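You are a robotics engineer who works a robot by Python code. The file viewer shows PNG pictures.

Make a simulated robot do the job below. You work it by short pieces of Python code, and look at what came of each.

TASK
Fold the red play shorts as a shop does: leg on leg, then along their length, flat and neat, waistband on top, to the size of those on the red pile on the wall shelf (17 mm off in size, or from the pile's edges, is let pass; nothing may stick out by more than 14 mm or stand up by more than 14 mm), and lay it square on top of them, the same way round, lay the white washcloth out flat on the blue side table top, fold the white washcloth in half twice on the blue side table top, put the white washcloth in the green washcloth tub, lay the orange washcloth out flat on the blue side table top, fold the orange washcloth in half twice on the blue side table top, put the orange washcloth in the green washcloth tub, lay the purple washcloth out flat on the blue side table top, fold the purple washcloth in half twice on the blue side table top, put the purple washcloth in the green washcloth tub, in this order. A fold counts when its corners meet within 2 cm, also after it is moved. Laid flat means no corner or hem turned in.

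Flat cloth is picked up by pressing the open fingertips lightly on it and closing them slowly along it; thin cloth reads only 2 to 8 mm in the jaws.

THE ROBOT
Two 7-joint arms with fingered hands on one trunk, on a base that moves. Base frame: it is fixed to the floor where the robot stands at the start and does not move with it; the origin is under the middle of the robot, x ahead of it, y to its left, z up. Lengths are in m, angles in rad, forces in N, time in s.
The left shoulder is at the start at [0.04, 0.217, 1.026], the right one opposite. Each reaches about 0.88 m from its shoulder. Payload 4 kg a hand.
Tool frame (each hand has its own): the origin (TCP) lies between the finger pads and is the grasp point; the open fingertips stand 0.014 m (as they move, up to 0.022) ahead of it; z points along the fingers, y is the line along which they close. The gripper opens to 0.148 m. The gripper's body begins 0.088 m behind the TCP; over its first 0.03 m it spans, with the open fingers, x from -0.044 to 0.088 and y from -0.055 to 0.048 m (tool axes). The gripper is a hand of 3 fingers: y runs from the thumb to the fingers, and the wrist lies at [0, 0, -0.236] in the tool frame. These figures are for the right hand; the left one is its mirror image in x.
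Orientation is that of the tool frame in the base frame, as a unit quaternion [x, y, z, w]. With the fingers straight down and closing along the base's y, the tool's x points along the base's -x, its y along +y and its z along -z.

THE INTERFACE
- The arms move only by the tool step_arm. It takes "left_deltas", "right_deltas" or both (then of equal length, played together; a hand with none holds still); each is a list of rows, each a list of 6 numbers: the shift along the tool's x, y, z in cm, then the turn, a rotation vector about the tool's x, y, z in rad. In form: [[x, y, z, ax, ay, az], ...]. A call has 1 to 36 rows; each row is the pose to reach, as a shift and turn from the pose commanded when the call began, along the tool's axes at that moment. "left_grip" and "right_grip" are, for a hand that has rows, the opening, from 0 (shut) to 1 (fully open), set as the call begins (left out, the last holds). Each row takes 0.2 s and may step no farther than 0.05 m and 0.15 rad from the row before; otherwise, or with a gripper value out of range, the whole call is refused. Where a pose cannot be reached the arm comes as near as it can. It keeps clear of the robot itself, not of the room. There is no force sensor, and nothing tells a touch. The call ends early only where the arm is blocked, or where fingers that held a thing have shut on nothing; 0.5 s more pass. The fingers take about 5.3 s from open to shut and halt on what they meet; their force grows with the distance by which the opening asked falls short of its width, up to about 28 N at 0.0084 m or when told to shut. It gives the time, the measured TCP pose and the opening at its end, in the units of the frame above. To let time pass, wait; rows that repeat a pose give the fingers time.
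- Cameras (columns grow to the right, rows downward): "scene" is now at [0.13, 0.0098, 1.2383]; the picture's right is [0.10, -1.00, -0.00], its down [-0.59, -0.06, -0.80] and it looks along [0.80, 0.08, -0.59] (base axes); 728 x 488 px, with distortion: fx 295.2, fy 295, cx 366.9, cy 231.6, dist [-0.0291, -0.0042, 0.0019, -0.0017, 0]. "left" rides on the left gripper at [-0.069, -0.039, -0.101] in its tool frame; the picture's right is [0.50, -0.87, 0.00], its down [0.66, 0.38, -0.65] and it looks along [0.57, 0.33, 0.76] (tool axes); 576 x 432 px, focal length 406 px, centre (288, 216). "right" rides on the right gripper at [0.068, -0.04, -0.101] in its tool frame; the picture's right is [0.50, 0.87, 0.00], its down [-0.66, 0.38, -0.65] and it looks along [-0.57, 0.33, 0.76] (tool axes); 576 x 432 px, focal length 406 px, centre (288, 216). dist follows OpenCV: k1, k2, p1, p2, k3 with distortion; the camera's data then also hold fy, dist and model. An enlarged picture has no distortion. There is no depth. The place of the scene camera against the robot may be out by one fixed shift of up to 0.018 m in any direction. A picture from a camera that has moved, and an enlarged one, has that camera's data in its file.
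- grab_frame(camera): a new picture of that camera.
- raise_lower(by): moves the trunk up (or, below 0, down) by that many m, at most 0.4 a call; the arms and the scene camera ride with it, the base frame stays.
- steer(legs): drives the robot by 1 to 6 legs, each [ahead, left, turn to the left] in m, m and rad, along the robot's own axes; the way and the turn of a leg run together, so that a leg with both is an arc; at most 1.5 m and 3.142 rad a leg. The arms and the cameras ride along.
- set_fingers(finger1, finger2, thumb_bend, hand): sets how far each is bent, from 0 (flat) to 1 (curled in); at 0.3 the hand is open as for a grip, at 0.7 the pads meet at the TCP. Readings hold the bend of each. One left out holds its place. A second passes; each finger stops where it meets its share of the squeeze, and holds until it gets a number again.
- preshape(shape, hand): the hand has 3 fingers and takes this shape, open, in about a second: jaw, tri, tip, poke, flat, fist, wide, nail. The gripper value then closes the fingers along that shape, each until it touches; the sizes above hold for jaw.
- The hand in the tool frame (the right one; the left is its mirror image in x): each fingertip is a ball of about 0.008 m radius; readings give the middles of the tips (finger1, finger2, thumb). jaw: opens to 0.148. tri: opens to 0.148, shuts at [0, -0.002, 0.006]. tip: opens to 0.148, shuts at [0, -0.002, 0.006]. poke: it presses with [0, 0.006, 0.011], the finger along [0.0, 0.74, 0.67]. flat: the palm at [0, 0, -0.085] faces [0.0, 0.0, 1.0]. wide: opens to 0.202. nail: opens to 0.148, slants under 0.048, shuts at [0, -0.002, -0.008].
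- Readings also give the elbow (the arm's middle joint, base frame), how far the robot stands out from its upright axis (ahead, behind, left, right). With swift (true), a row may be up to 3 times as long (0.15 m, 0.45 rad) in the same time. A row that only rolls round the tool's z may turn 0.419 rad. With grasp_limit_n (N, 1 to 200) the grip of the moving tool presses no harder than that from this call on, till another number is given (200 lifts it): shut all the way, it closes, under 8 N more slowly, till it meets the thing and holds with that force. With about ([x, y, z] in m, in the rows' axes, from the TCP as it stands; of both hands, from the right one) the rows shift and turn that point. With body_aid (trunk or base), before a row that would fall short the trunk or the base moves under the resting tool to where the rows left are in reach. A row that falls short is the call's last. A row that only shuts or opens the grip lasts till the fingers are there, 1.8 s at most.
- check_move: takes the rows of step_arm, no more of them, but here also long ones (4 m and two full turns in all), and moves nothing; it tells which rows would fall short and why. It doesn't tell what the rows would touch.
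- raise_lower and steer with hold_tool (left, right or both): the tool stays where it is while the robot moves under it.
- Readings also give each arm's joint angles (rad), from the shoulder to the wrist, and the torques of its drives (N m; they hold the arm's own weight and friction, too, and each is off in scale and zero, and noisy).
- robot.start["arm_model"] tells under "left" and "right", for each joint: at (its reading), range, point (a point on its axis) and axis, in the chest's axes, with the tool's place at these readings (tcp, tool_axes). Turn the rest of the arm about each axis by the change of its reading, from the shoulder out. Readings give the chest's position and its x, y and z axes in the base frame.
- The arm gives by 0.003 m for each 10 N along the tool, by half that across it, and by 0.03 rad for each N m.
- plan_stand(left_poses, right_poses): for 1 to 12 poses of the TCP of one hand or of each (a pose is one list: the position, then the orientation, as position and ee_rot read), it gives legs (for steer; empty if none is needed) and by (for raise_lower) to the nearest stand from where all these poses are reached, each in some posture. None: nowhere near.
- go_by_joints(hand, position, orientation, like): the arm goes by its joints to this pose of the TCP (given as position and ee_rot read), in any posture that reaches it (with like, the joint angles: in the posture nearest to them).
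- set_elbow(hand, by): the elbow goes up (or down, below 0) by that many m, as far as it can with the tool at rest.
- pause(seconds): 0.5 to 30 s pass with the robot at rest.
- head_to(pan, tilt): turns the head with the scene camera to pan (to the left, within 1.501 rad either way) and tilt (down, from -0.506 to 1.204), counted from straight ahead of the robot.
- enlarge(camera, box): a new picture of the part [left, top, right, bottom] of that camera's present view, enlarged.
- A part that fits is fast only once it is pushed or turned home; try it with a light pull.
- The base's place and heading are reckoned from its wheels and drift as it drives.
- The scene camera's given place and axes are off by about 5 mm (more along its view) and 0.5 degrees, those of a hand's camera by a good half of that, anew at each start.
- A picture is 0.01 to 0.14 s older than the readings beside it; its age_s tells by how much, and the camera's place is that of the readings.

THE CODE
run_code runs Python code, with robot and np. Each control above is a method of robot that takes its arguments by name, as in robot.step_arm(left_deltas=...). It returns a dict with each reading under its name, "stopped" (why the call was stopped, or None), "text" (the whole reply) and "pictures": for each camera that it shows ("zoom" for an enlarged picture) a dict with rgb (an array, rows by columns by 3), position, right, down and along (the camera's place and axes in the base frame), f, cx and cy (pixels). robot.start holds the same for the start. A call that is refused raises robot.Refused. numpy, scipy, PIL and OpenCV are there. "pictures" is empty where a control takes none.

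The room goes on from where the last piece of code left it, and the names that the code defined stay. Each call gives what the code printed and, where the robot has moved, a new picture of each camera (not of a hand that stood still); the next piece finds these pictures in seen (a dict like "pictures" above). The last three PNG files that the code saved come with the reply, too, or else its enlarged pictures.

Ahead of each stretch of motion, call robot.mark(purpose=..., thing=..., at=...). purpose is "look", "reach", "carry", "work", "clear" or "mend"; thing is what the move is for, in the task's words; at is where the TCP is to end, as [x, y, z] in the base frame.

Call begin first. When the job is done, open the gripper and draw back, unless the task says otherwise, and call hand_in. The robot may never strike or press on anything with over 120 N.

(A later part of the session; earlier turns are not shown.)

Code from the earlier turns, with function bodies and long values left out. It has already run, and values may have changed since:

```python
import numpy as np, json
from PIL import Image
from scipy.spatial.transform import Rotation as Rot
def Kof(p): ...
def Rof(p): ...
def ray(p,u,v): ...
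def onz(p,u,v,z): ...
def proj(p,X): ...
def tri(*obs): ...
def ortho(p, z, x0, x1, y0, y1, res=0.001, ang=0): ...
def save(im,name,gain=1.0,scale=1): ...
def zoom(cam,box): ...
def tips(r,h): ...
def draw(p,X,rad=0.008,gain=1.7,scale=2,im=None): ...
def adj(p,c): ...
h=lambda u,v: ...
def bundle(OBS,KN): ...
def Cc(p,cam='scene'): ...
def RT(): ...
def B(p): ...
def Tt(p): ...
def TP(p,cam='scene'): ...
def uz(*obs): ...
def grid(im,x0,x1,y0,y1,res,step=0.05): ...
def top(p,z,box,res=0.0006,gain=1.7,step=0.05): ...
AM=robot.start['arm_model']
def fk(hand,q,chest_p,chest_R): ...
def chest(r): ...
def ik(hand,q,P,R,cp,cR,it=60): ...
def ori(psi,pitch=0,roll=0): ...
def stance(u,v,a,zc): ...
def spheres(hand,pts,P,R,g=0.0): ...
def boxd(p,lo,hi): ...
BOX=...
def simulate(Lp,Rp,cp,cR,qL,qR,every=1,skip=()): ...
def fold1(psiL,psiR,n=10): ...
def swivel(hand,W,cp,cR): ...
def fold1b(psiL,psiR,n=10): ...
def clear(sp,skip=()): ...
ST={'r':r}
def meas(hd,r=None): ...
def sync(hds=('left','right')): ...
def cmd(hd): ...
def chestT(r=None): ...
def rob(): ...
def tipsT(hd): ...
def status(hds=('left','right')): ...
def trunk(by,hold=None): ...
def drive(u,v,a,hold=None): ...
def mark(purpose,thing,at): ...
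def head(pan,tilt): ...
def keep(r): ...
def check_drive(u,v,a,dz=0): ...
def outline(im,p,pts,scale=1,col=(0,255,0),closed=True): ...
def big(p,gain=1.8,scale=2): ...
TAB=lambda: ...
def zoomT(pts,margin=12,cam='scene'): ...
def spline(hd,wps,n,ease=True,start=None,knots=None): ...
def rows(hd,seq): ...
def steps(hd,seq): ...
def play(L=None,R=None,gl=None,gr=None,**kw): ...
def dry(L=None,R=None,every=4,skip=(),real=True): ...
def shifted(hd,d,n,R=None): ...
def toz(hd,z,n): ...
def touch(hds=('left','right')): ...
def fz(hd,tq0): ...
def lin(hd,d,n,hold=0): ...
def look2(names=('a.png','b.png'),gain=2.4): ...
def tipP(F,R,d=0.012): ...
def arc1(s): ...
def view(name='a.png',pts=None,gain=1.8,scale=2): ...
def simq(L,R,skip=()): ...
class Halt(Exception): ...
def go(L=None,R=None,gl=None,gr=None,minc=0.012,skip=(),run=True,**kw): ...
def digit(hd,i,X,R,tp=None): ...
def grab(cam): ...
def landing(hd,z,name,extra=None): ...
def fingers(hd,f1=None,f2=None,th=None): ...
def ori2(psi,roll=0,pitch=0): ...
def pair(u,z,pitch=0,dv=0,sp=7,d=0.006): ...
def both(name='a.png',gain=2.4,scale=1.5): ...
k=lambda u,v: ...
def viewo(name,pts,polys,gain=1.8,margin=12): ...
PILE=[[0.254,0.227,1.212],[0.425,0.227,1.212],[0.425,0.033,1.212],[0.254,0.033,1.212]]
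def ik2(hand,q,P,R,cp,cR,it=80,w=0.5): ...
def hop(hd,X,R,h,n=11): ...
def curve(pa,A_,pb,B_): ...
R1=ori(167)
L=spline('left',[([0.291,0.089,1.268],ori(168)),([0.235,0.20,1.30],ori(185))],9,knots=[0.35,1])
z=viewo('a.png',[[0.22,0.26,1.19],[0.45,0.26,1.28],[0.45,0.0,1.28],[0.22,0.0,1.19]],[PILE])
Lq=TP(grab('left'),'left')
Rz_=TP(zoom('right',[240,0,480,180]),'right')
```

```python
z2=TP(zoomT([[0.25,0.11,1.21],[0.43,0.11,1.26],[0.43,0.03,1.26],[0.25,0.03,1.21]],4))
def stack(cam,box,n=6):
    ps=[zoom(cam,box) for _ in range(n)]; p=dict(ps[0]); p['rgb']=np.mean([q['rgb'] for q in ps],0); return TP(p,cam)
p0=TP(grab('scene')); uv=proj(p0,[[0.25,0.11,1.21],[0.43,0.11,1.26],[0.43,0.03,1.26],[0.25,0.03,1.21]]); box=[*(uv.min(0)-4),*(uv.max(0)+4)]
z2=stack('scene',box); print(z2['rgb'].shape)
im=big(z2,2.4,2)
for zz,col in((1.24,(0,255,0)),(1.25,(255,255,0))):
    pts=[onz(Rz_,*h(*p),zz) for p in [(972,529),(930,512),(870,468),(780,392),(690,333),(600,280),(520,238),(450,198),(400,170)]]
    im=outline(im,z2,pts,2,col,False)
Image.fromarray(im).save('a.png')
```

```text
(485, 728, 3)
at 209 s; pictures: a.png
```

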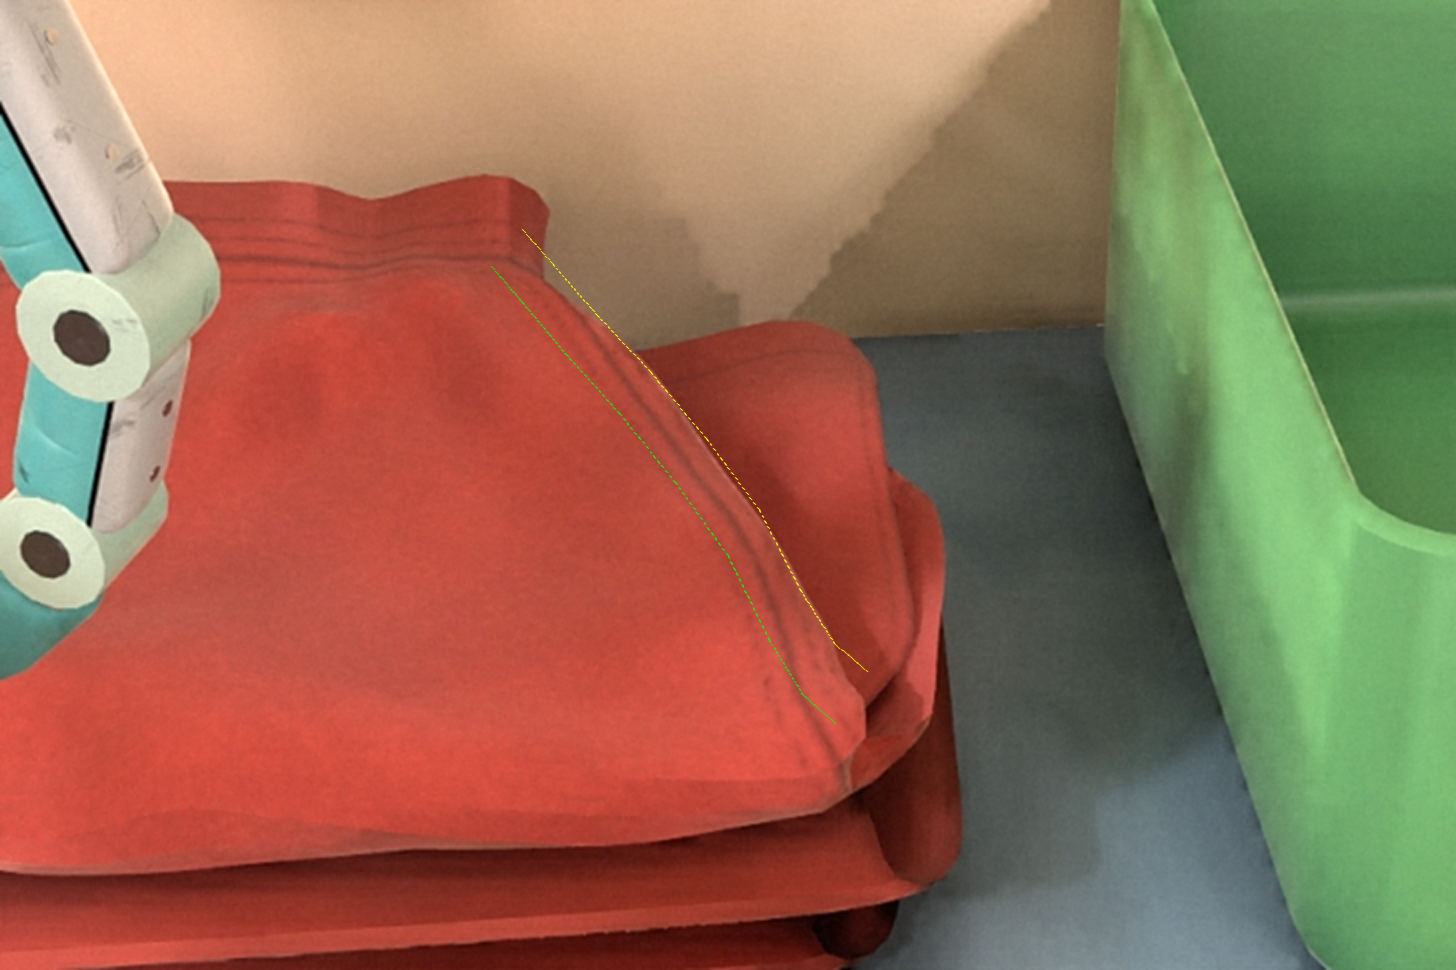

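```python
for p in [(358,707),(235,620),(200,625),(620,635),(800,598),(676,725)]:
    print(p,onz(Lq,*h(*p),0.0))
p0=TP(grab('scene')); print('scene cam',p0['position'],'chest',chestT()[0])
cp,cR=chestT(); _,_,pts,_=fk('left',ST['r']['left_joint angles'],cp,cR); print('shoulder',pts[1],cR.T@(pts[1]-cp),'l1',np.linalg.norm(pts[3]-pts[1]),'l2',np.linalg.norm(pts[5]-pts[3]))
print(AM['left']['range'],AM['right']['range'])
print({k_:v for k_,v in ST['r'].items() if k_ not in('pictures','text','arm_model')})
Rq=TP(grab('right'),'right'); save(big(Rq,2.2,2),'a.png')
save(ortho(Lq,0.0,-1.6,0.6,-1.8,0.8,0.003),'b.png',2.0)
print([ (k_,type(v)) for k_,v in robot.start.items() if k_=='pictures'])
save(np.concatenate([big(robot.start['pictures'][c],2.0,1.3) for c in('left','right')],1),'c.png')
```

```text
(358, 707) [-1.3798 -1.5907  0.    ]
(235, 620) [-1.4239 -1.054   0.    ]
(200, 625) [-1.5304 -1.0294  0.    ]
(620, 635) [-0.4602 -1.5952  0.    ]
(800, 598) [ 0.0614 -1.6517  0.    ]
(676, 725) [-0.4914 -2.1415  0.    ]
scene cam [-0.167   0.103   1.5557] chest [-0.2867  0.1291  1.3246]
shoulder [-0.1818  0.3221  1.3252] [0.0353 0.2168 0.0009] l1 0.36652306927757283 l2 0.2793792179750755
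[[-1.15192, 2.96706], [-0.40143, 2.56563], [-2.56563, 2.56563], [0.03491, 2.51327], [-2.86234, 2.86234], [-2.86234, 2.86234], [-3.00197, 3.00197]] [[-1.15192, 2.96706], [-0.40143, 2.56563], [-2.56563, 2.56563], [0.03491, 2.51327], [-2.86234, 2.86234], [-2.86234, 2.86234], [-3.00197, 3.00197]]
{'stopped': None, 'time': 208.9, 'left_position': [0.6566, 0.2059, 1.3007], 'left_ee_rot': [-0.658, 0.753, -0.002, 0.0], 'left_finger_gap': 0.0499, 'left_shape': 'jaw', 'left_bend': [0.57, 0.56, 0.57], 'left_fingertips': [[-0.0282, 0.017, 0.0065], [0.0288, 0.0158, 0.0069], [0.0006, -0.0331, 0.0057]], 'left_joint angles': [2.241, 0.728, -1.89, 1.682, -1.759, 2.039, 0.634], 'left_joint torques': [15.49, -4.27, 6.26, -2.62, 0.1, 0.09, 0.03], 'left_elbow': [0.59, 0.48, 1.499], 'right_position': [0.6047, 0.0067, 1.5093], 'right_ee_rot': [-0.614, 0.695, -0.203, 0.313], 'right_finger_gap': 0.0211, 'right_shape': 'fingers', 'right_bend': [0.7, 0.7, 0.57], 'right_fingertips': [[0.0068, 0.0037, 0.0046], [-0.0075, 0.0042, 0.0062], [0.0001, -0.0323, 0.0056]], 'right_joint angles': [2.197, 0.288, -1.312, 1.414, -1.932, 1.682, 0.342], 'right_joint torques': [19.29, 0.67, 7.65, -3.1, -0.3, -0.44, -0.11], 'right_elbow': [0.251, -0.169, 1.5419], 'trunk travel left (down, up)': [-0.496, 0.01], 'robot x, y, heading': [0.1272, 0.2475, -0.55], 'stands out': [0.57, 0.28, 0.52, 0.36], 'chest position': [0.1325, 0.2479, 1.3246], 'chest axes': [[0.8517, -0.5241, -0.0048], [0.5241, 0.8517, -0.0007], [0.0044, -0.0019, 1.0]], 'head pan, tilt': [0.248, 0.55], 'stopped in leg 1': "the robot was blocked (the scanner: something stands in an arm's way); the commanded pose is now the measured one", "left joints allow a turn about the tool's z of": [3.491, -2.443], "right joints allow a turn about the tool's z of": [3.142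, -3.316], 'right hand out of reach, approached as far as the arm can': 'row 10 (row 10: the arm would meet the other arm; short by 0.013 m and 0.087 rad)'}
[('pictures', <class 'dict'>)]
at 209 s; pictures: a.png, b.png, c.png
```

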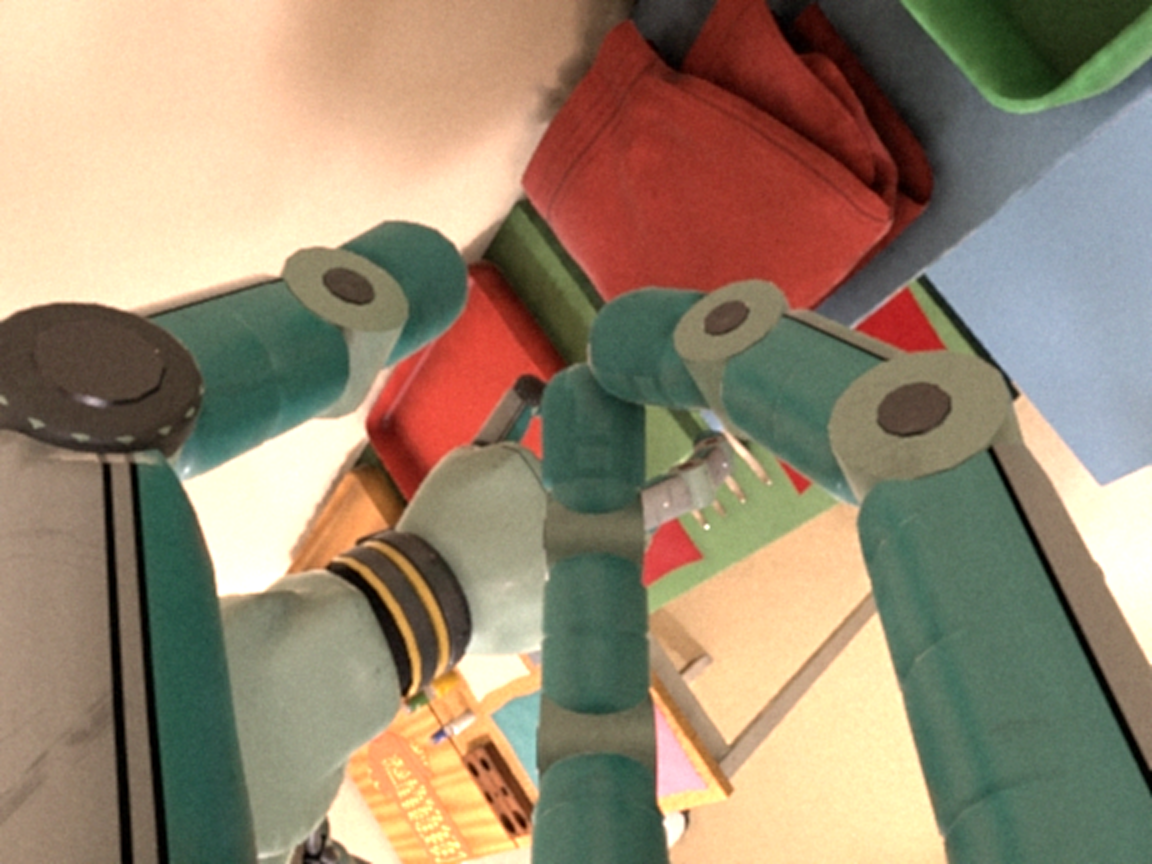

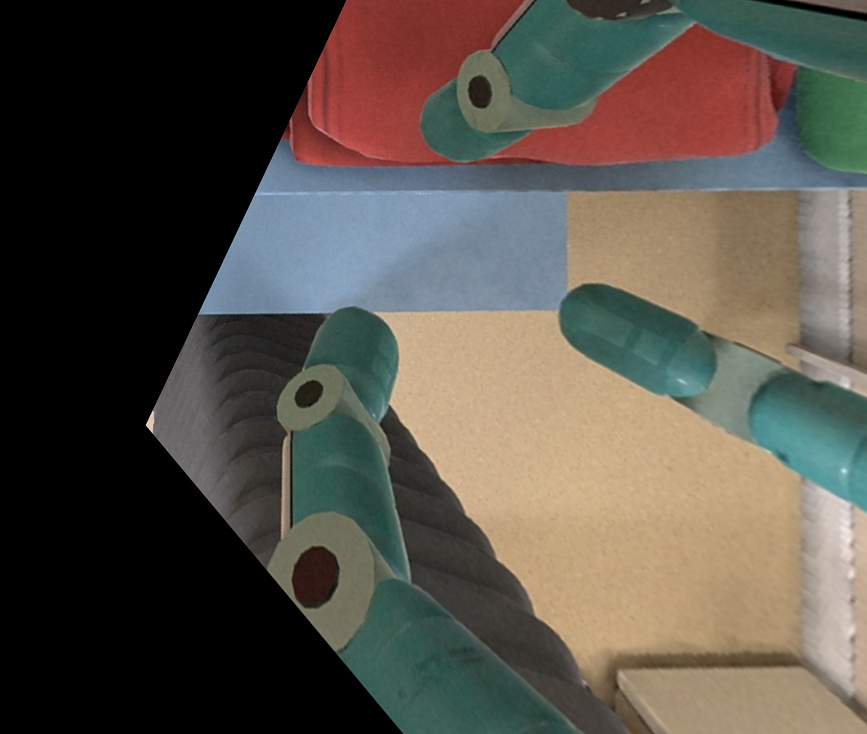

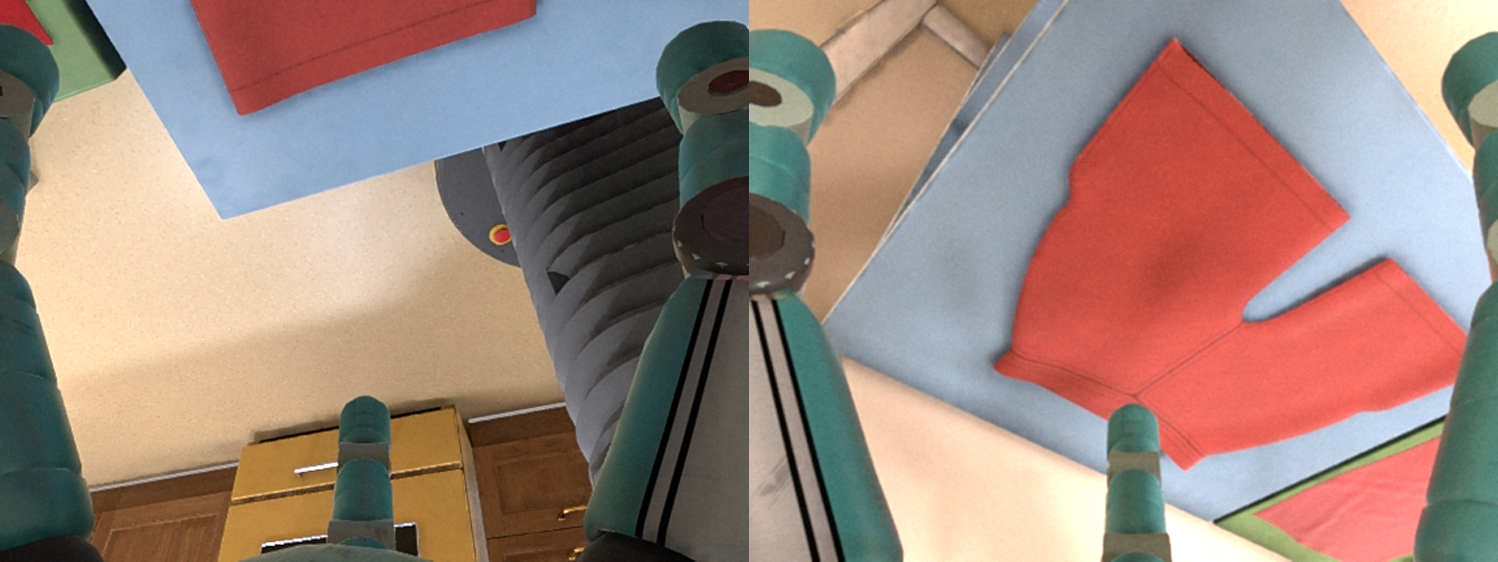

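```python
print(check_drive(-0.48,0.02,0.0))
# plan the hands' way to a low ready pose at the new stand
cp,cR=stance(-0.48,0.02,0.0,1.3246)
for hd,sg in(('left',1),('right',-1)):
    q=np.array(ST['r'][hd+'_joint angles']); P0,R0,_,_=fk(hd,q,cp,cR)
    Rr=ori(180+sg*60,15); Pr=np.array([-0.10,0.02+sg*0.25,1.3246-0.27])
    s=spline(hd,[(Pr,Rr)],16,start=(P0,R0)); print(hd,P0)
    for P,R in s[1::2]:
        q,e,pts,m,j=ik2(hd,q,P,R,cp,cR); print('  ',np.round(q,2),'%.4f'%e,np.round(pts[3],2),clear(spheres(hd,pts,P,R)))
```

```text
(0.099, 'shelf', 17, 'left', np.float64(0.0))
left [-0.0121  0.2595  1.306 ]
   [ 2.21  0.77 -1.87  1.76 -1.77  1.99  0.75] 0.0000 [-0.21  0.47  1.49] (0.249, 'shelf', 17)
   [ 2.15  0.83 -1.84  1.91 -1.81  1.9   0.97] 0.0001 [-0.21  0.49  1.46] (0.249, 'shelf', 17)
   [ 2.08  0.89 -1.83  2.04 -1.87  1.81  1.18] 0.0000 [-0.22  0.5   1.44] (0.255, 'shelf', 17)
   [ 2.01  0.94 -1.83  2.16 -1.95  1.74  1.38] 0.0000 [-0.22  0.51  1.42] (0.262, 'shelf', 16)
   [ 1.93  0.98 -1.85  2.26 -2.06  1.67  1.59] 0.0000 [-0.23  0.52  1.4 ] (0.273, 'shelf', 16)
   [ 1.85  1.01 -1.87  2.35 -2.2   1.63  1.78] 0.0000 [-0.23  0.53  1.38] (0.287, 'shelf', 15)
   [ 1.76  1.02 -1.91  2.43 -2.36  1.6   1.98] 0.0000 [-0.23  0.53  1.36] (0.302, 'shelf', 15)
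   [ 1.7   1.02 -1.93  2.46 -2.45  1.59  2.07] 0.0000 [-0.23  0.53  1.34] (0.311, 'shelf', 15)
right [0.0461 0.0624 1.515 ]
   [ 2.17  0.36 -1.32  1.58 -1.97  1.69  0.52] 0.0000 [-0.15 -0.3   1.53] (0.275, 'tub', 17)
   [ 2.11  0.47 -1.35  1.84 -2.05  1.74  0.84] 0.0000 [-0.15 -0.34  1.51] (0.249, 'tub', 17)
   [ 2.04  0.57 -1.39  2.06 -2.13  1.79  1.12] 0.0000 [-0.16 -0.37  1.48] (0.241, 'tub', 17)
   [ 1.95  0.67 -1.43  2.23 -2.21  1.83  1.36] 0.0000 [-0.16 -0.4   1.44] (0.25, 'tub', 17)
   [ 1.84  0.76 -1.48  2.37 -2.29  1.86  1.57] 0.0000 [-0.17 -0.43  1.4 ] (0.264, 'shelf', 17)
   [ 1.71  0.87 -1.55  2.45 -2.39  1.86  1.74] 0.0000 [-0.19 -0.46  1.36] (0.281, 'shelf', 17)
   [ 1.55  0.99 -1.61  2.47 -2.49  1.82  1.87] 0.0000 [-0.22 -0.49  1.32] (0.302, 'shelf', 16)
   [ 1.46  1.05 -1.63  2.46 -2.53  1.78  1.93] 0.0000 [-0.23 -0.5   1.3 ] (0.311, 'shelf', 15)
at 209 s; pictures: none, as the robot has not moved
```

```python
mark('reach','white washcloth',[-0.012,0.26,1.30])
drive(-0.48,0.02,0.0); status()
cp,cR=stance(-0.48,0.02,0.0,0.83)
for hd,sg,q0 in(('left',1,[1.7,1.02,-1.93,2.46,-2.45,1.59,2.07]),('right',-1,[1.46,1.05,-1.63,2.46,-2.53,1.78,1.93])):
  for psi,pit in((60,15),(20,10),(0,0)):
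    q=np.array(q0); P0,R0,_,_=fk(hd,q,cp,cR)
    s=spline(hd,[([-0.06,0.02+sg*0.14,0.48],ori(180+sg*psi,pit)),([0.07,0.02+sg*0.06,0.425],ori(180+sg*psi,pit))],12,start=(P0,R0)); print(hd,psi,pit)
    for P,R in s[1::3]+s[-1:]:
        q,e,pts,m,j=ik2(hd,q,P,R,cp,cR); print('  ',np.round(q,2),'%.4f'%e,np.round(pts[3],2),clear(spheres(hd,pts,P,R)))
```

```text
left tcp [-0.0048  0.2647  1.3   ] err mm [0. 0. 0.] rot 0.000 gap 0.0499 bend [0.57, 0.56, 0.57] 
   q [2.238, 0.726, -1.89, 1.677, -1.758, 2.04, 0.637] elb [-0.204  0.463  1.498] (0.242, 'shelf', 17)
right tcp [0.0566 0.068  1.5096] err mm [0. 0. 0.] rot 0.000 gap 0.0211 bend [0.7, 0.7, 0.57] 
   q [2.201, 0.286, -1.316, 1.41, -1.932, 1.684, 0.337] elb [-0.15  -0.266  1.543] (0.285, 'tub', 17)
arms 0.134 t 211.4 chest z 1.3246 robot [-0.4768  0.0217  0.004 ] stopped None
left 60 15
   [ 1.64  0.92 -1.94  2.44 -2.52  1.59  2.17] 0.0000 [-0.2   0.51  0.84] (0.091, 'legL', 15)
   [ 1.62  0.61 -2.1   2.26 -2.55  1.44  2.43] 0.0000 [-0.13  0.43  0.83] (0.063, 'legL', 15)
   [ 1.53  0.44 -2.06  1.97 -2.48  1.36  2.38] 0.0000 [-0.1   0.37  0.8 ] (0.036, 'top', 7)
   [ 1.47  0.29 -2.01  1.58 -2.32  1.25  2.17] 0.0000 [-0.09  0.32  0.78] (0.001, 'top', 7)
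   [ 1.46  0.28 -2.01  1.53 -2.3   1.24  2.15] 0.0001 [-0.09  0.31  0.78] (-0.002, 'top', 7)
left 20 10
   [ 1.67  0.93 -1.96  2.43 -2.48  1.57  2.02] 0.0000 [-0.2   0.51  0.84] (0.092, 'legL', 15)
   [ 1.6   0.67 -2.02  2.25 -2.45  1.46  1.77] 0.0000 [-0.14  0.44  0.83] (0.061, 'legL', 15)
   [ 1.54  0.47 -2.02  1.96 -2.36  1.37  1.58] 0.0000 [-0.1   0.38  0.81] (0.021, 'legL', 18)
   [ 1.46  0.28 -1.98  1.5  -2.19  1.27  1.34] 0.0000 [-0.09  0.31  0.78] (-0.007, 'top', 7)
   [ 1.45  0.26 -1.97  1.45 -2.18  1.27  1.3 ] 0.0002 [-0.08  0.31  0.78] (-0.01, 'top', 7)
left 0 0
   [ 1.69  0.97 -1.95  2.42 -2.41  1.54  1.94] 0.0000 [-0.21  0.52  0.85] (0.091, 'legL', 15)
   [ 1.66  0.75 -2.02  2.22 -2.25  1.4   1.49] 0.0001 [-0.15  0.47  0.84] (0.05, 'top', 12)
   [ 1.6   0.5  -2.06  1.92 -2.08  1.32  1.07] 0.0000 [-0.11  0.39  0.83] (-0.004, 'legL', 18)
   [ 1.49  0.23 -2.02  1.32 -1.89  1.3   0.73] 0.0000 [-0.08  0.29  0.79] (-0.026, 'top', 7)
   [ 1.47  0.2  -2.01  1.24 -1.87  1.3   0.68] 0.0000 [-0.08  0.28  0.78] (-0.028, 'top', 7)
right 60 15
   [ 1.56  0.94 -1.84  2.44 -2.55  1.66  2.12] 0.0000 [-0.2  -0.47  0.82] (0.091, 'legR', 15)
   [ 1.62  0.62 -2.1   2.26 -2.55  1.43  2.43] 0.0000 [-0.13 -0.39  0.83] (0.076, 'legR', 15)
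   [ 1.53  0.44 -2.06  1.97 -2.49  1.36  2.38] 0.0000 [-0.1  -0.33  0.8 ] (0.036, 'top', 7)
   [ 1.47  0.29 -2.01  1.58 -2.32  1.25  2.17] 0.0000 [-0.09 -0.28  0.78] (0.001, 'top', 7)
   [ 1.46  0.28 -2.01  1.53 -2.3   1.24  2.15] 0.0001 [-0.09 -0.27  0.78] (-0.002, 'top', 7)
right 20 10
   [ 1.48  0.96 -1.72  2.44 -2.54  1.73  1.9 ] 0.0000 [-0.21 -0.48  0.81] (0.091, 'legR', 15)
   [ 1.46  0.72 -1.83  2.25 -2.53  1.64  1.63] 0.0000 [-0.15 -0.41  0.79] (0.067, 'top', 12)
   [ 1.41  0.51 -1.85  1.96 -2.47  1.54  1.45] 0.0000 [-0.11 -0.35  0.77] (0.026, 'legR', 18)
   [ 1.36  0.32 -1.81  1.5  -2.34  1.43  1.24] 0.0000 [-0.09 -0.28  0.75] (0.007, 'top', 7)
   [ 1.35  0.3  -1.8   1.45 -2.33  1.42  1.21] 0.0002 [-0.09 -0.27  0.75] (0.005, 'top', 7)
right 0 0
   [ 1.46  1.   -1.66  2.42 -2.5   1.74  1.8 ] 0.0000 [-0.22 -0.49  0.8 ] (0.09, 'legR', 15)
   [ 1.46  0.8  -1.76  2.22 -2.37  1.63  1.35] 0.0001 [-0.17 -0.44  0.8 ] (0.05, 'top', 12)
   [ 1.45  0.55 -1.83  1.92 -2.24  1.55  0.95] 0.0000 [-0.12 -0.36  0.78] (-0.0, 'legR', 18)
   [ 1.38  0.27 -1.81  1.32 -2.11  1.48  0.66] 0.0000 [-0.09 -0.26  0.76] (-0.011, 'top', 7)
   [ 1.37  0.23 -1.81  1.24 -2.1   1.48  0.62] 0.0000 [-0.09 -0.25  0.75] (-0.011, 'top', 7)
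at 211 s; pictures: scene, right, left
```

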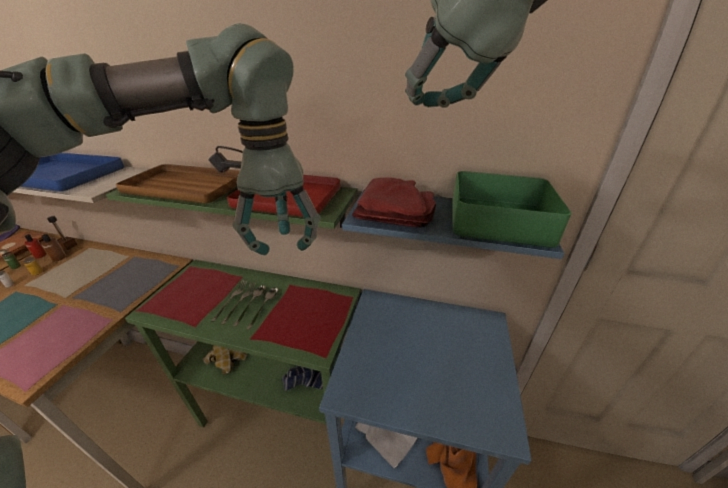

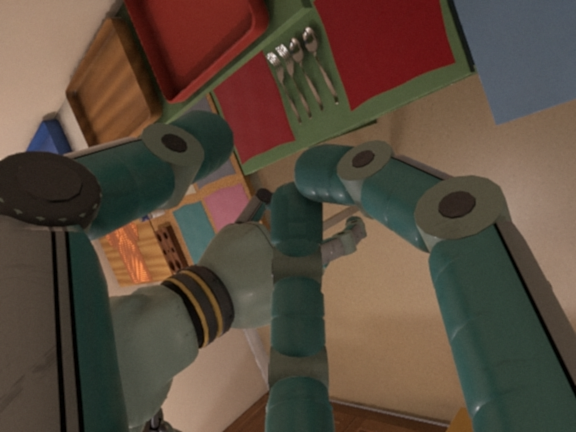

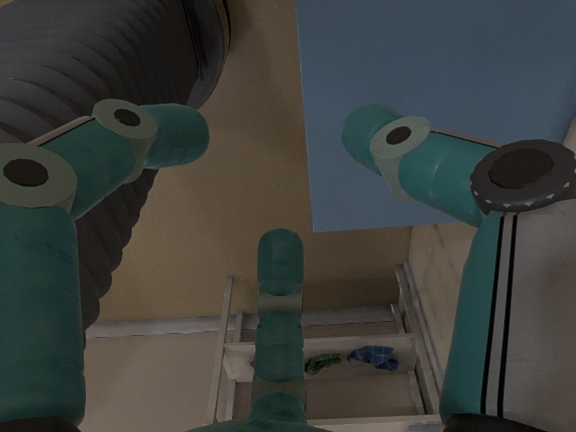

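```python
z=viewo('a.png',[[0,0.3,0.35],[0.45,0.3,0.8],[0.45,-0.3,0.8],[0,-0.3,0.3]],[TAB()])
p0=TP(grab('scene')); 
zz=stack('scene',[310,390,540,488],4); save(big(zz,2.6,2),'b.png'); zLow0=zz
zz=stack('scene',[140,320,340,440],4); save(big(zz,3.0,2),'c.png')
```

```text
at 211 s; pictures: a.png, b.png, c.png
```

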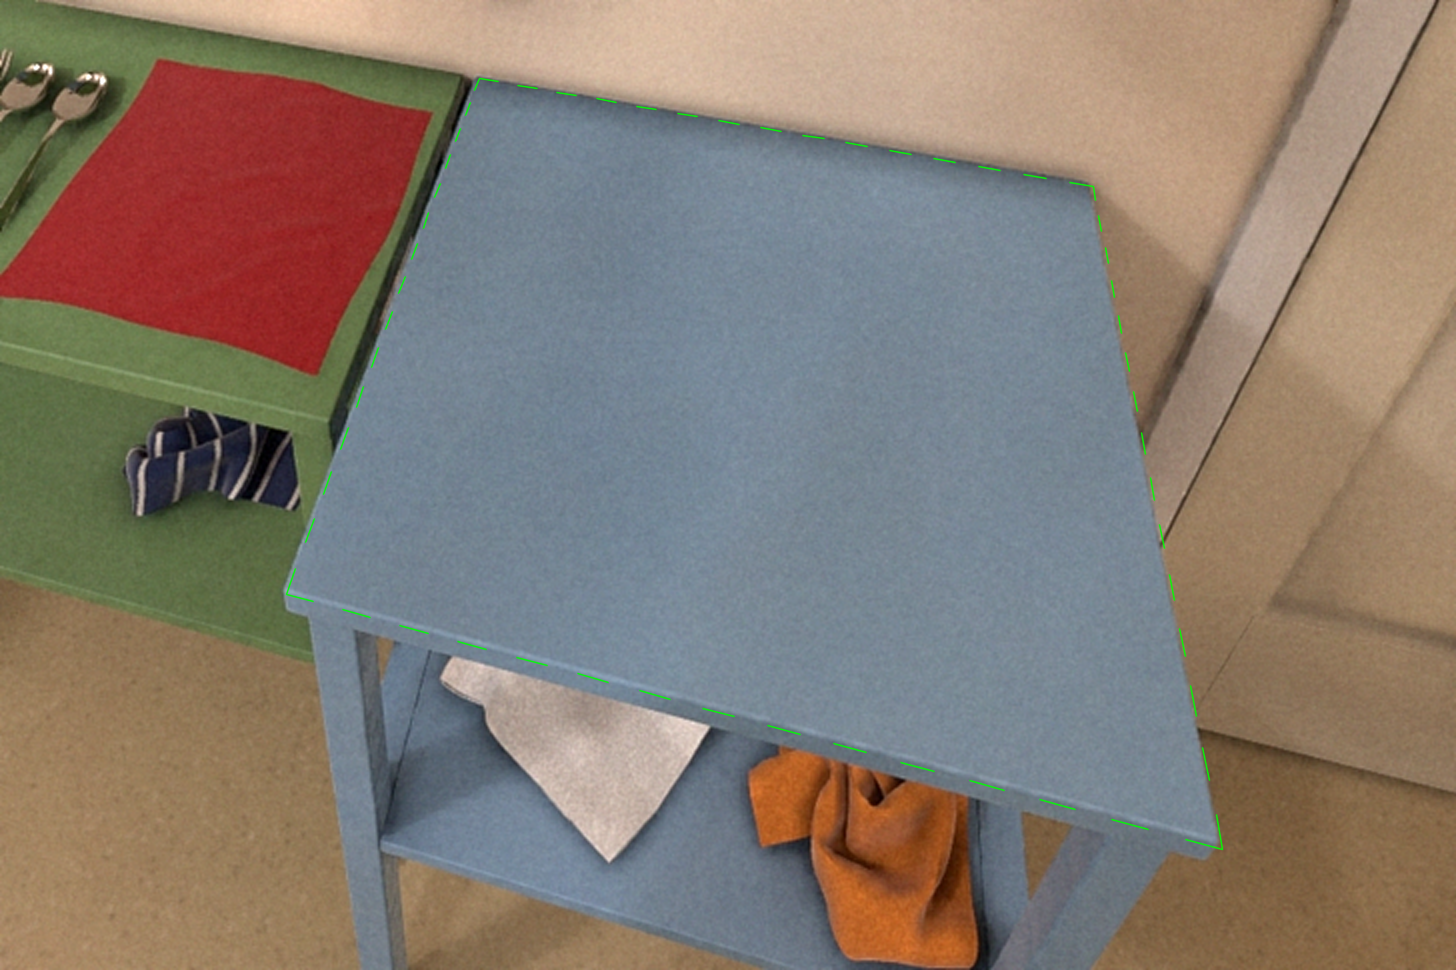

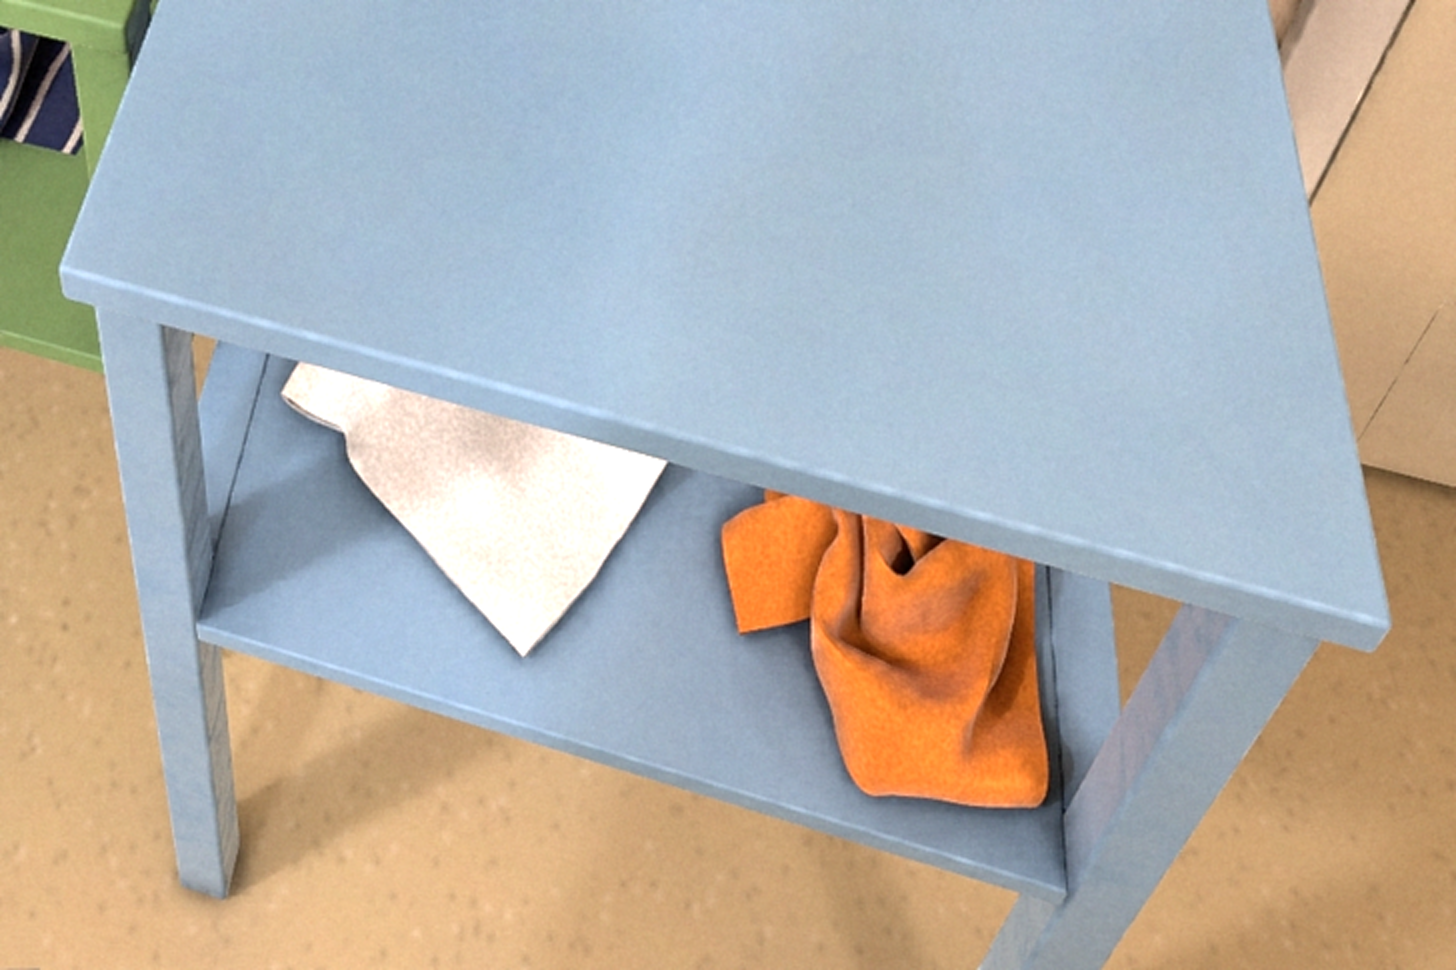

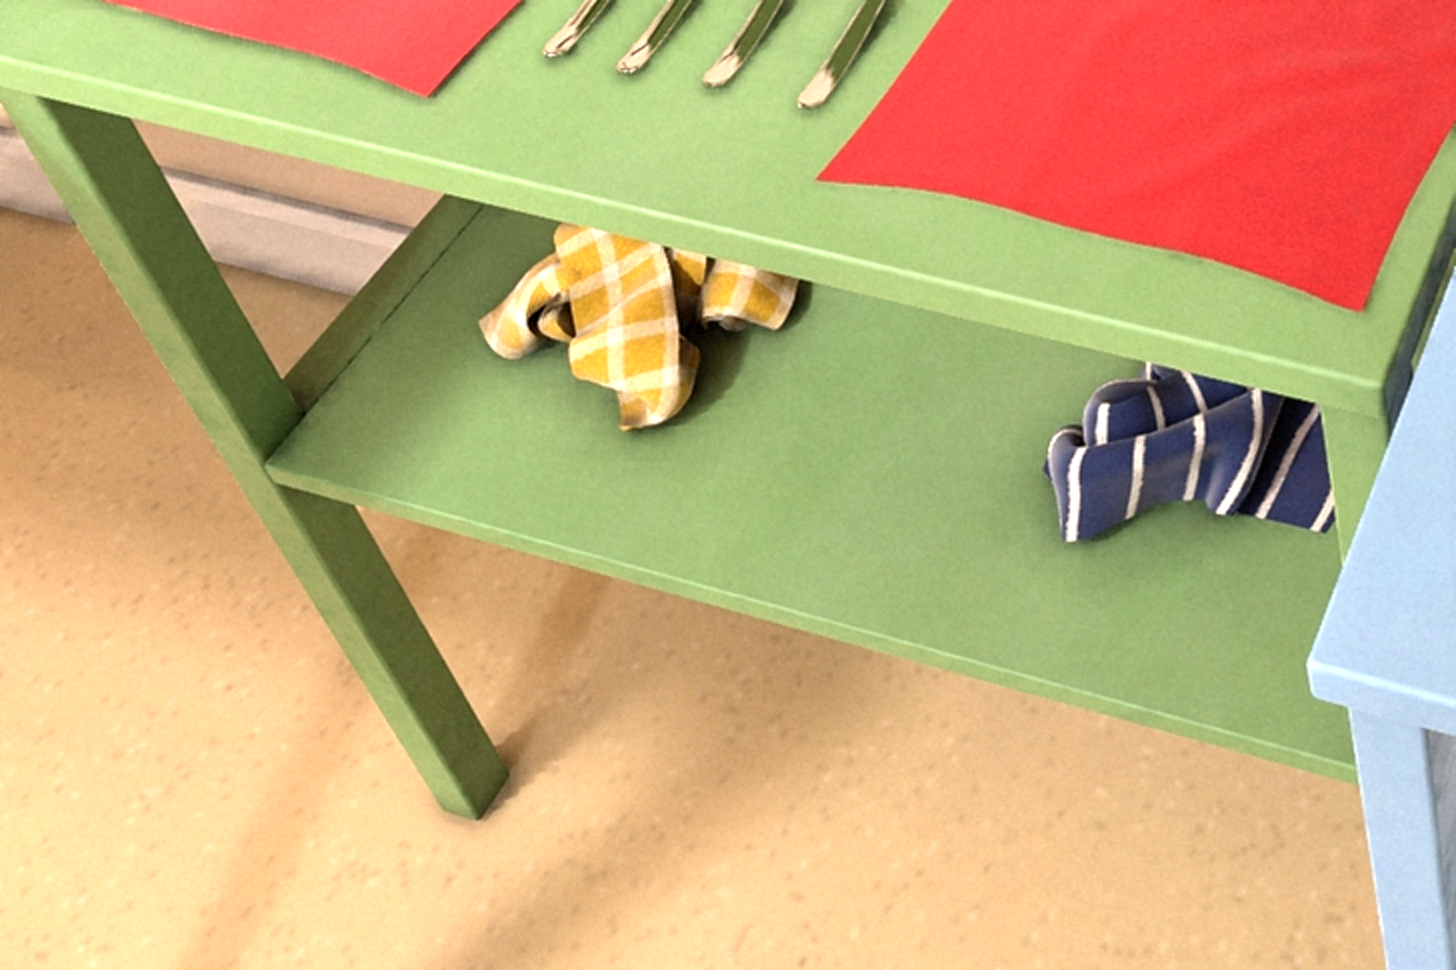

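```python
def ike(hand,q,P,R,cp,cR,ez,it=150):
    """IK with the elbow at height ez"""
    q=np.array(q,float); lo,hi=np.array(AM[hand]['range']).T
    for n in range(it):
        p,Rt,pts,axs=fk(hand,q,cp,cR)
        e=np.r_[P-p,0.3*Rot.from_matrix(R@Rt.T).as_rotvec(),0.3*(ez-pts[3][2])]
        Je=np.cross(axs,pts[3]-pts)[:,2].copy(); Je[3:]=0
        J=np.vstack([np.cross(axs,p-pts).T,0.3*axs.T,0.3*Je]); dq=J.T@np.linalg.solve(J@J.T+1e-5*np.eye(7),e)
        if np.linalg.norm(e)<1e-4: break
        q=np.clip(q+dq*min(1,0.15/np.abs(dq).max()),lo,hi)
    return q,np.linalg.norm(e),pts
print(onz(zLow0,*h(524,656),0.412),onz(zLow0,*h(200,624),0.41),onz(zLow0,*h(1066,888),0.41),onz(zLow0,*h(742,633),0.413))
cp,cR=stance(*rob(),0.83)
for pit in(0,15,30):
  for ez in(0.75,0.70,0.65,0.60):
    P=np.array([0.07,0.06,0.425]); R=ori(240,pit)
    q,e,pts=ike('left',[1.46,0.28,-2.01,1.53,-2.3,1.24,2.15],P,R,cp,cR,ez); print(pit,np.round(q,2),'%.4f'%e,np.round(pts[3],2),clear(spheres('left',pts,P,R)))
```

```text
[0.0463 0.0496 0.412 ] [0.0188 0.2174 0.41  ] [ 0.0208 -0.2165  0.41  ] [ 0.0837 -0.0594  0.413 ]
0 [ 1.36  0.18 -1.8   1.21 -2.11  1.49  1.68] 0.0000 [-0.08  0.28  0.75] (-0.017, 'legL', 7)
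0 [ 1.19  0.19 -1.47  1.21 -2.47  1.77  1.52] 0.0000 [-0.1   0.28  0.7 ] (-0.008, 'legL', 7)
0 [ 1.01  0.14 -1.12  1.21 -2.86  2.06  1.26] 0.0173 [-0.12  0.26  0.65] (0.006, 'legL', 7)
0 [ 0.83  0.13 -0.53  1.46 -2.86  2.86  0.28] 0.3820 [-0.15  0.27  0.61] (-0.033, 'top', 12)
15 [ 1.36  0.25 -1.85  1.51 -2.43  1.39  2.06] 0.0000 [-0.09  0.3   0.75] (0.009, 'top', 7)
15 [ 1.19  0.28 -1.58  1.51 -2.66  1.63  1.86] 0.0000 [-0.1   0.31  0.7 ] (0.019, 'legL', 9)
15 [ 1.02  0.26 -1.3   1.51 -2.86  1.86  1.61] 0.0273 [-0.13  0.3   0.65] (0.027, 'legL', 9)
15 [ 0.83  0.18 -0.92  1.58 -2.86  2.24  1.18] 0.1934 [-0.16  0.28  0.6 ] (0.017, 'top', 12)
30 [ 1.37  0.26 -1.98  1.7  -2.81  1.4   2.4 ] 0.0000 [-0.09  0.31  0.75] (0.028, 'top', 4)
30 [ 1.2   0.31 -1.73  1.7  -2.86  1.59  2.16] 0.0381 [-0.11  0.32  0.7 ] (0.044, 'legL', 7)
30 [ 1.02  0.32 -1.46  1.73 -2.86  1.79  1.88] 0.1128 [-0.13  0.33  0.65] (0.044, 'legL', 18)
30 [ 0.83  0.29 -1.12  1.81 -2.86  2.06  1.5 ] 0.2153 [-0.16  0.32  0.6 ] (0.044, 'legL', 18)
at 211 s; pictures: none, as the robot has not moved
```

```python
BOX['top']=([0,-0.253,0.752],[0.45,0.256,0.78]); BOX['gtop']=([0.09,0.256,0.73],[0.45,1.1,0.79])
zc=chestT()[0][2]
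mark('reach','white washcloth',[-0.115,-0.11,zc-0.26])
Rr=spline('right',[([-0.115,-0.11,zc-0.26],ori(120,15))],15)
L=spline('left',[([-0.075,0.27,zc+0.0],ori(185,10))],10)
go(L=L,R=Rr,gr=0.03); status()
head(0.0,0.75)
mark('reach','white washcloth',[-0.115,-0.11,0.57])
trunk(-0.4); trunk(max(-0.095,ST['r']['trunk travel left (down, up)'][0]+0.003)); status()
zLow=stack('scene',[200,120,540,347],3); save(big(zLow,2.2,2),'a.png')
save(big(grab('right'),2.0,2),'b.png')
```

```text
plan: rows 15 room (0.239, 'tub', 17, 'right', 4) arms (0.136, 12, 16, 0) ik 0.0042
left tcp [-0.0747  0.2692  1.3249] err mm [ 0.3 -0.8  0.3] rot 0.003 gap 0.0499 bend [0.57, 0.56, 0.57] 
   q [2.374, 0.887, -1.799, 2.037, -1.772, 2.002, 0.541] elb [-0.26   0.506  1.503] (0.318, 'shelf', 17)
right tcp [-0.1147 -0.1101  1.0649] err mm [ 0.3 -0.1  0.3] rot 0.007 gap 0.029 bend [0.62, 0.62, 0.62] 
   q [1.494, 0.634, -1.625, 2.51, -2.616, 2.016, 2.253] elb [-0.124 -0.384  1.3  ] (0.326, 'shelf', 15)
arms 0.309 t 215.7 chest z 1.3246 robot [-0.4766  0.0219  0.004 ] stopped None
left tcp [-0.0758  0.2682  0.8348] err mm [0. 0. 0.] rot 0.000 gap 0.0499 bend [0.57, 0.56, 0.57] 
   q [2.379, 0.881, -1.808, 2.032, -1.765, 1.997, 0.541] elb [-0.262  0.504  1.014] (0.139, 'top', 15)
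right tcp [-0.1153 -0.1101  0.574 ] err mm [0. 0. 0.] rot 0.000 gap 0.029 bend [0.62, 0.62, 0.62] 
   q [1.504, 0.634, -1.634, 2.505, -2.606, 2.0, 2.258] elb [-0.126 -0.384  0.812] (0.098, 'top', 7)
arms 0.308 t 224.2 chest z 0.8335 robot [-0.4766  0.0219  0.004 ] stopped None
at 224 s; pictures: scene, right, left, a.png, b.png
```

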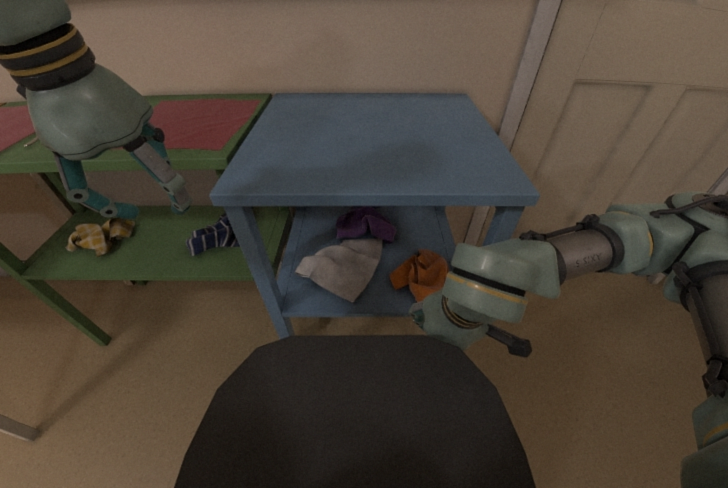

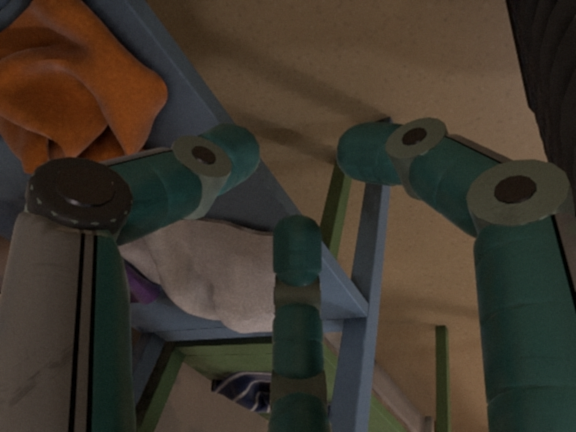

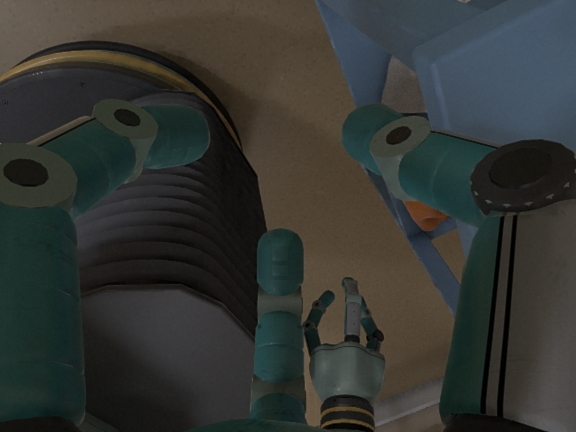

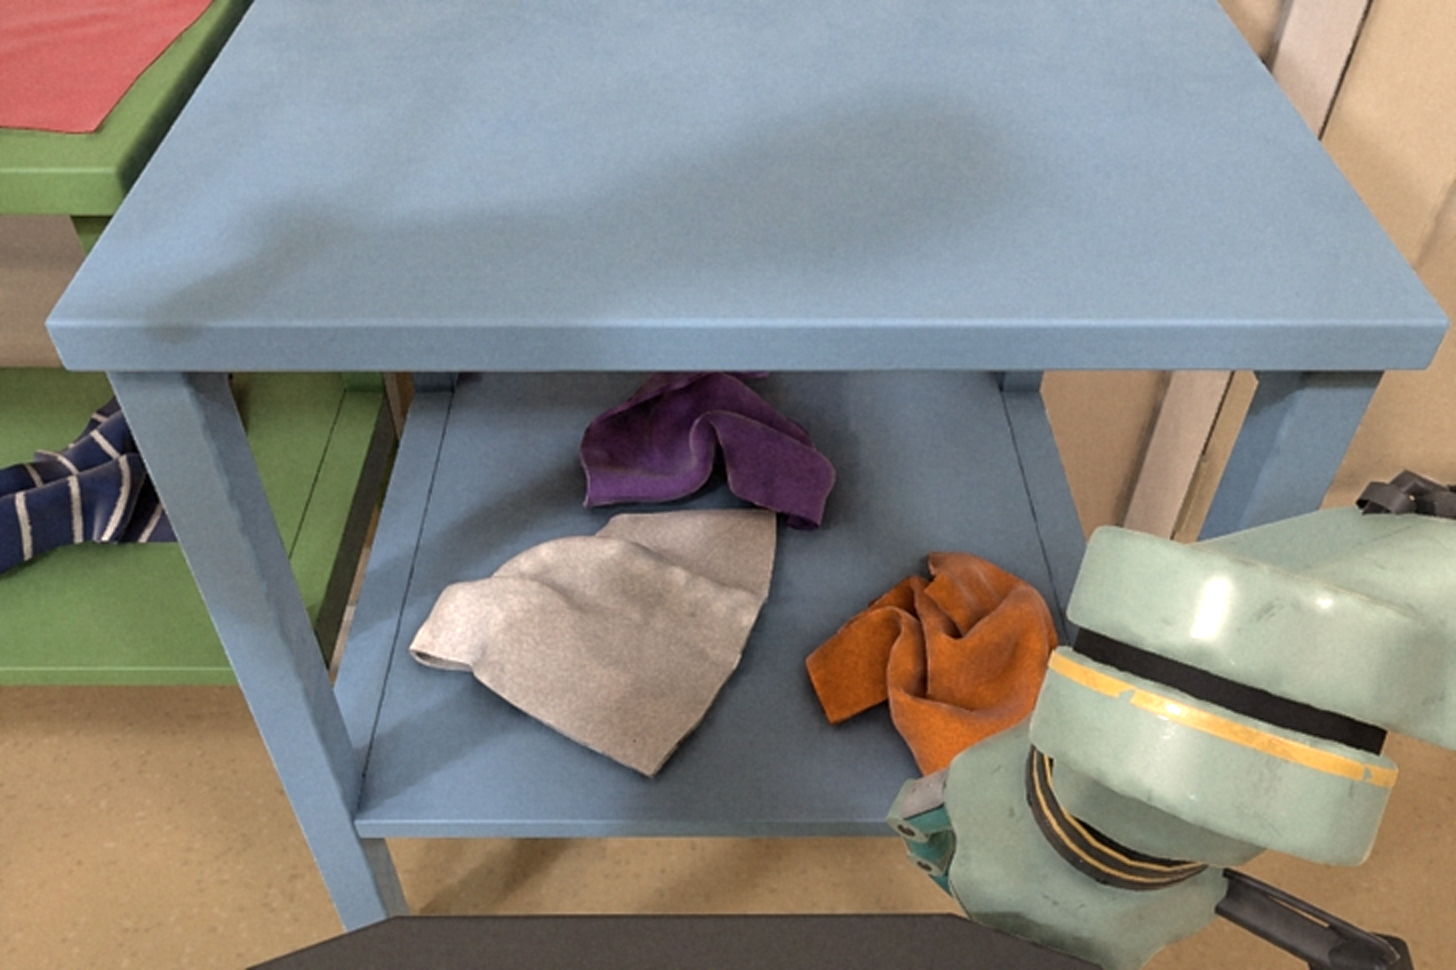

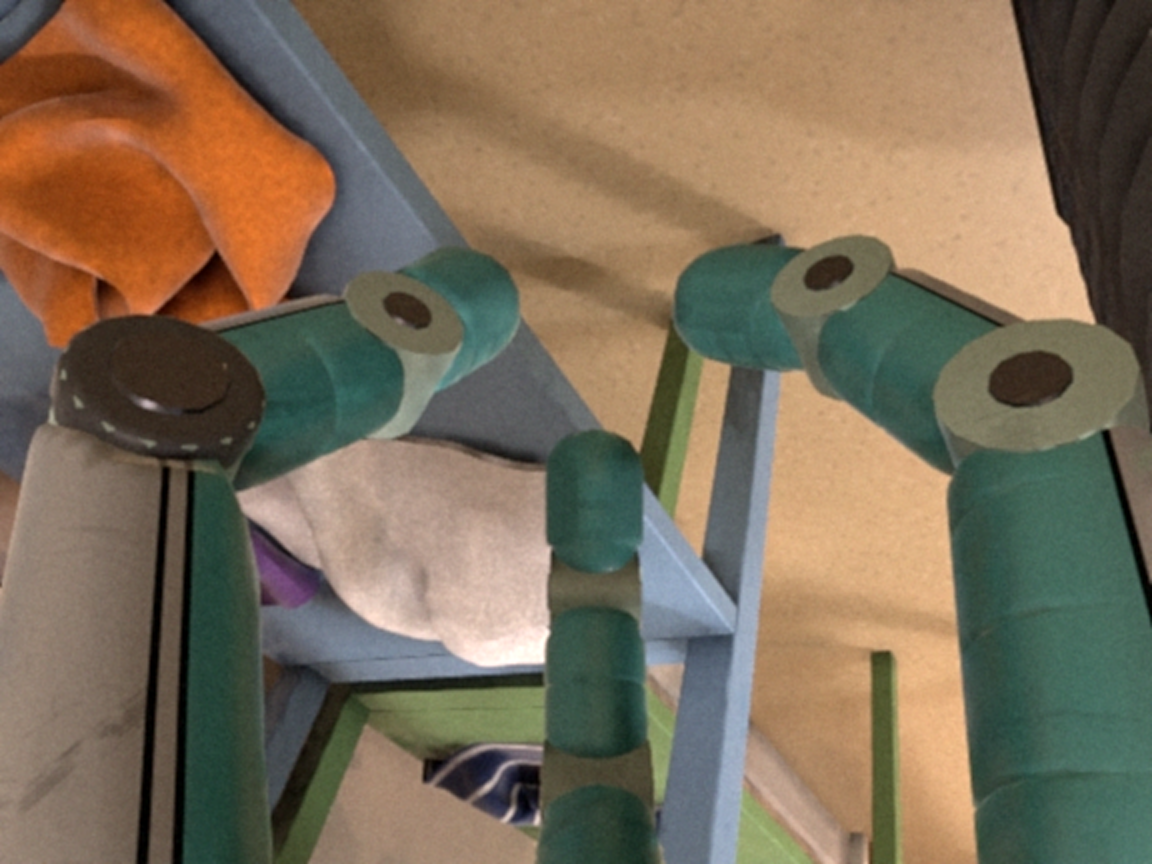

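```python
Rq=TP(grab('right'),'right')
print('shelf corner',tri((zLow,*h(358,820)),(zLow0,*h(200,624)),(Rq,*h(735,615))), tri((zLow,*h(358,820)),(Rq,*h(735,615))))
print('white A',tri((zLow,*h(652,778)),(zLow0,*h(524,656))))
print('orange corner',tri((zLow,*h(832,724)),(zLow0,*h(742,633))))
zW=stack('scene',[288,226,408,306],6); save(big(zW,2.4,2),'a.png')
zP=stack('scene',[310,196,430,276],6); save(big(zP,3.4,2),'c.png')
save(top(zLow,0.414,(0,0.45,-0.25,0.25),0.0005,2.2),'b.png')
```

```text
shelf corner (array([0.0187, 0.2176, 0.4091]), [0.0031, 0.0004, 0.0035]) (array([0.0184, 0.2174, 0.4092]), [0.0033, 0.0033])
white A (array([0.044 , 0.0488, 0.4192]), [0.0007, 0.0007])
orange corner (array([ 0.0803, -0.0591,  0.4219]), [0.0004, 0.0004])
at 224 s; pictures: a.png, c.png, b.png
```

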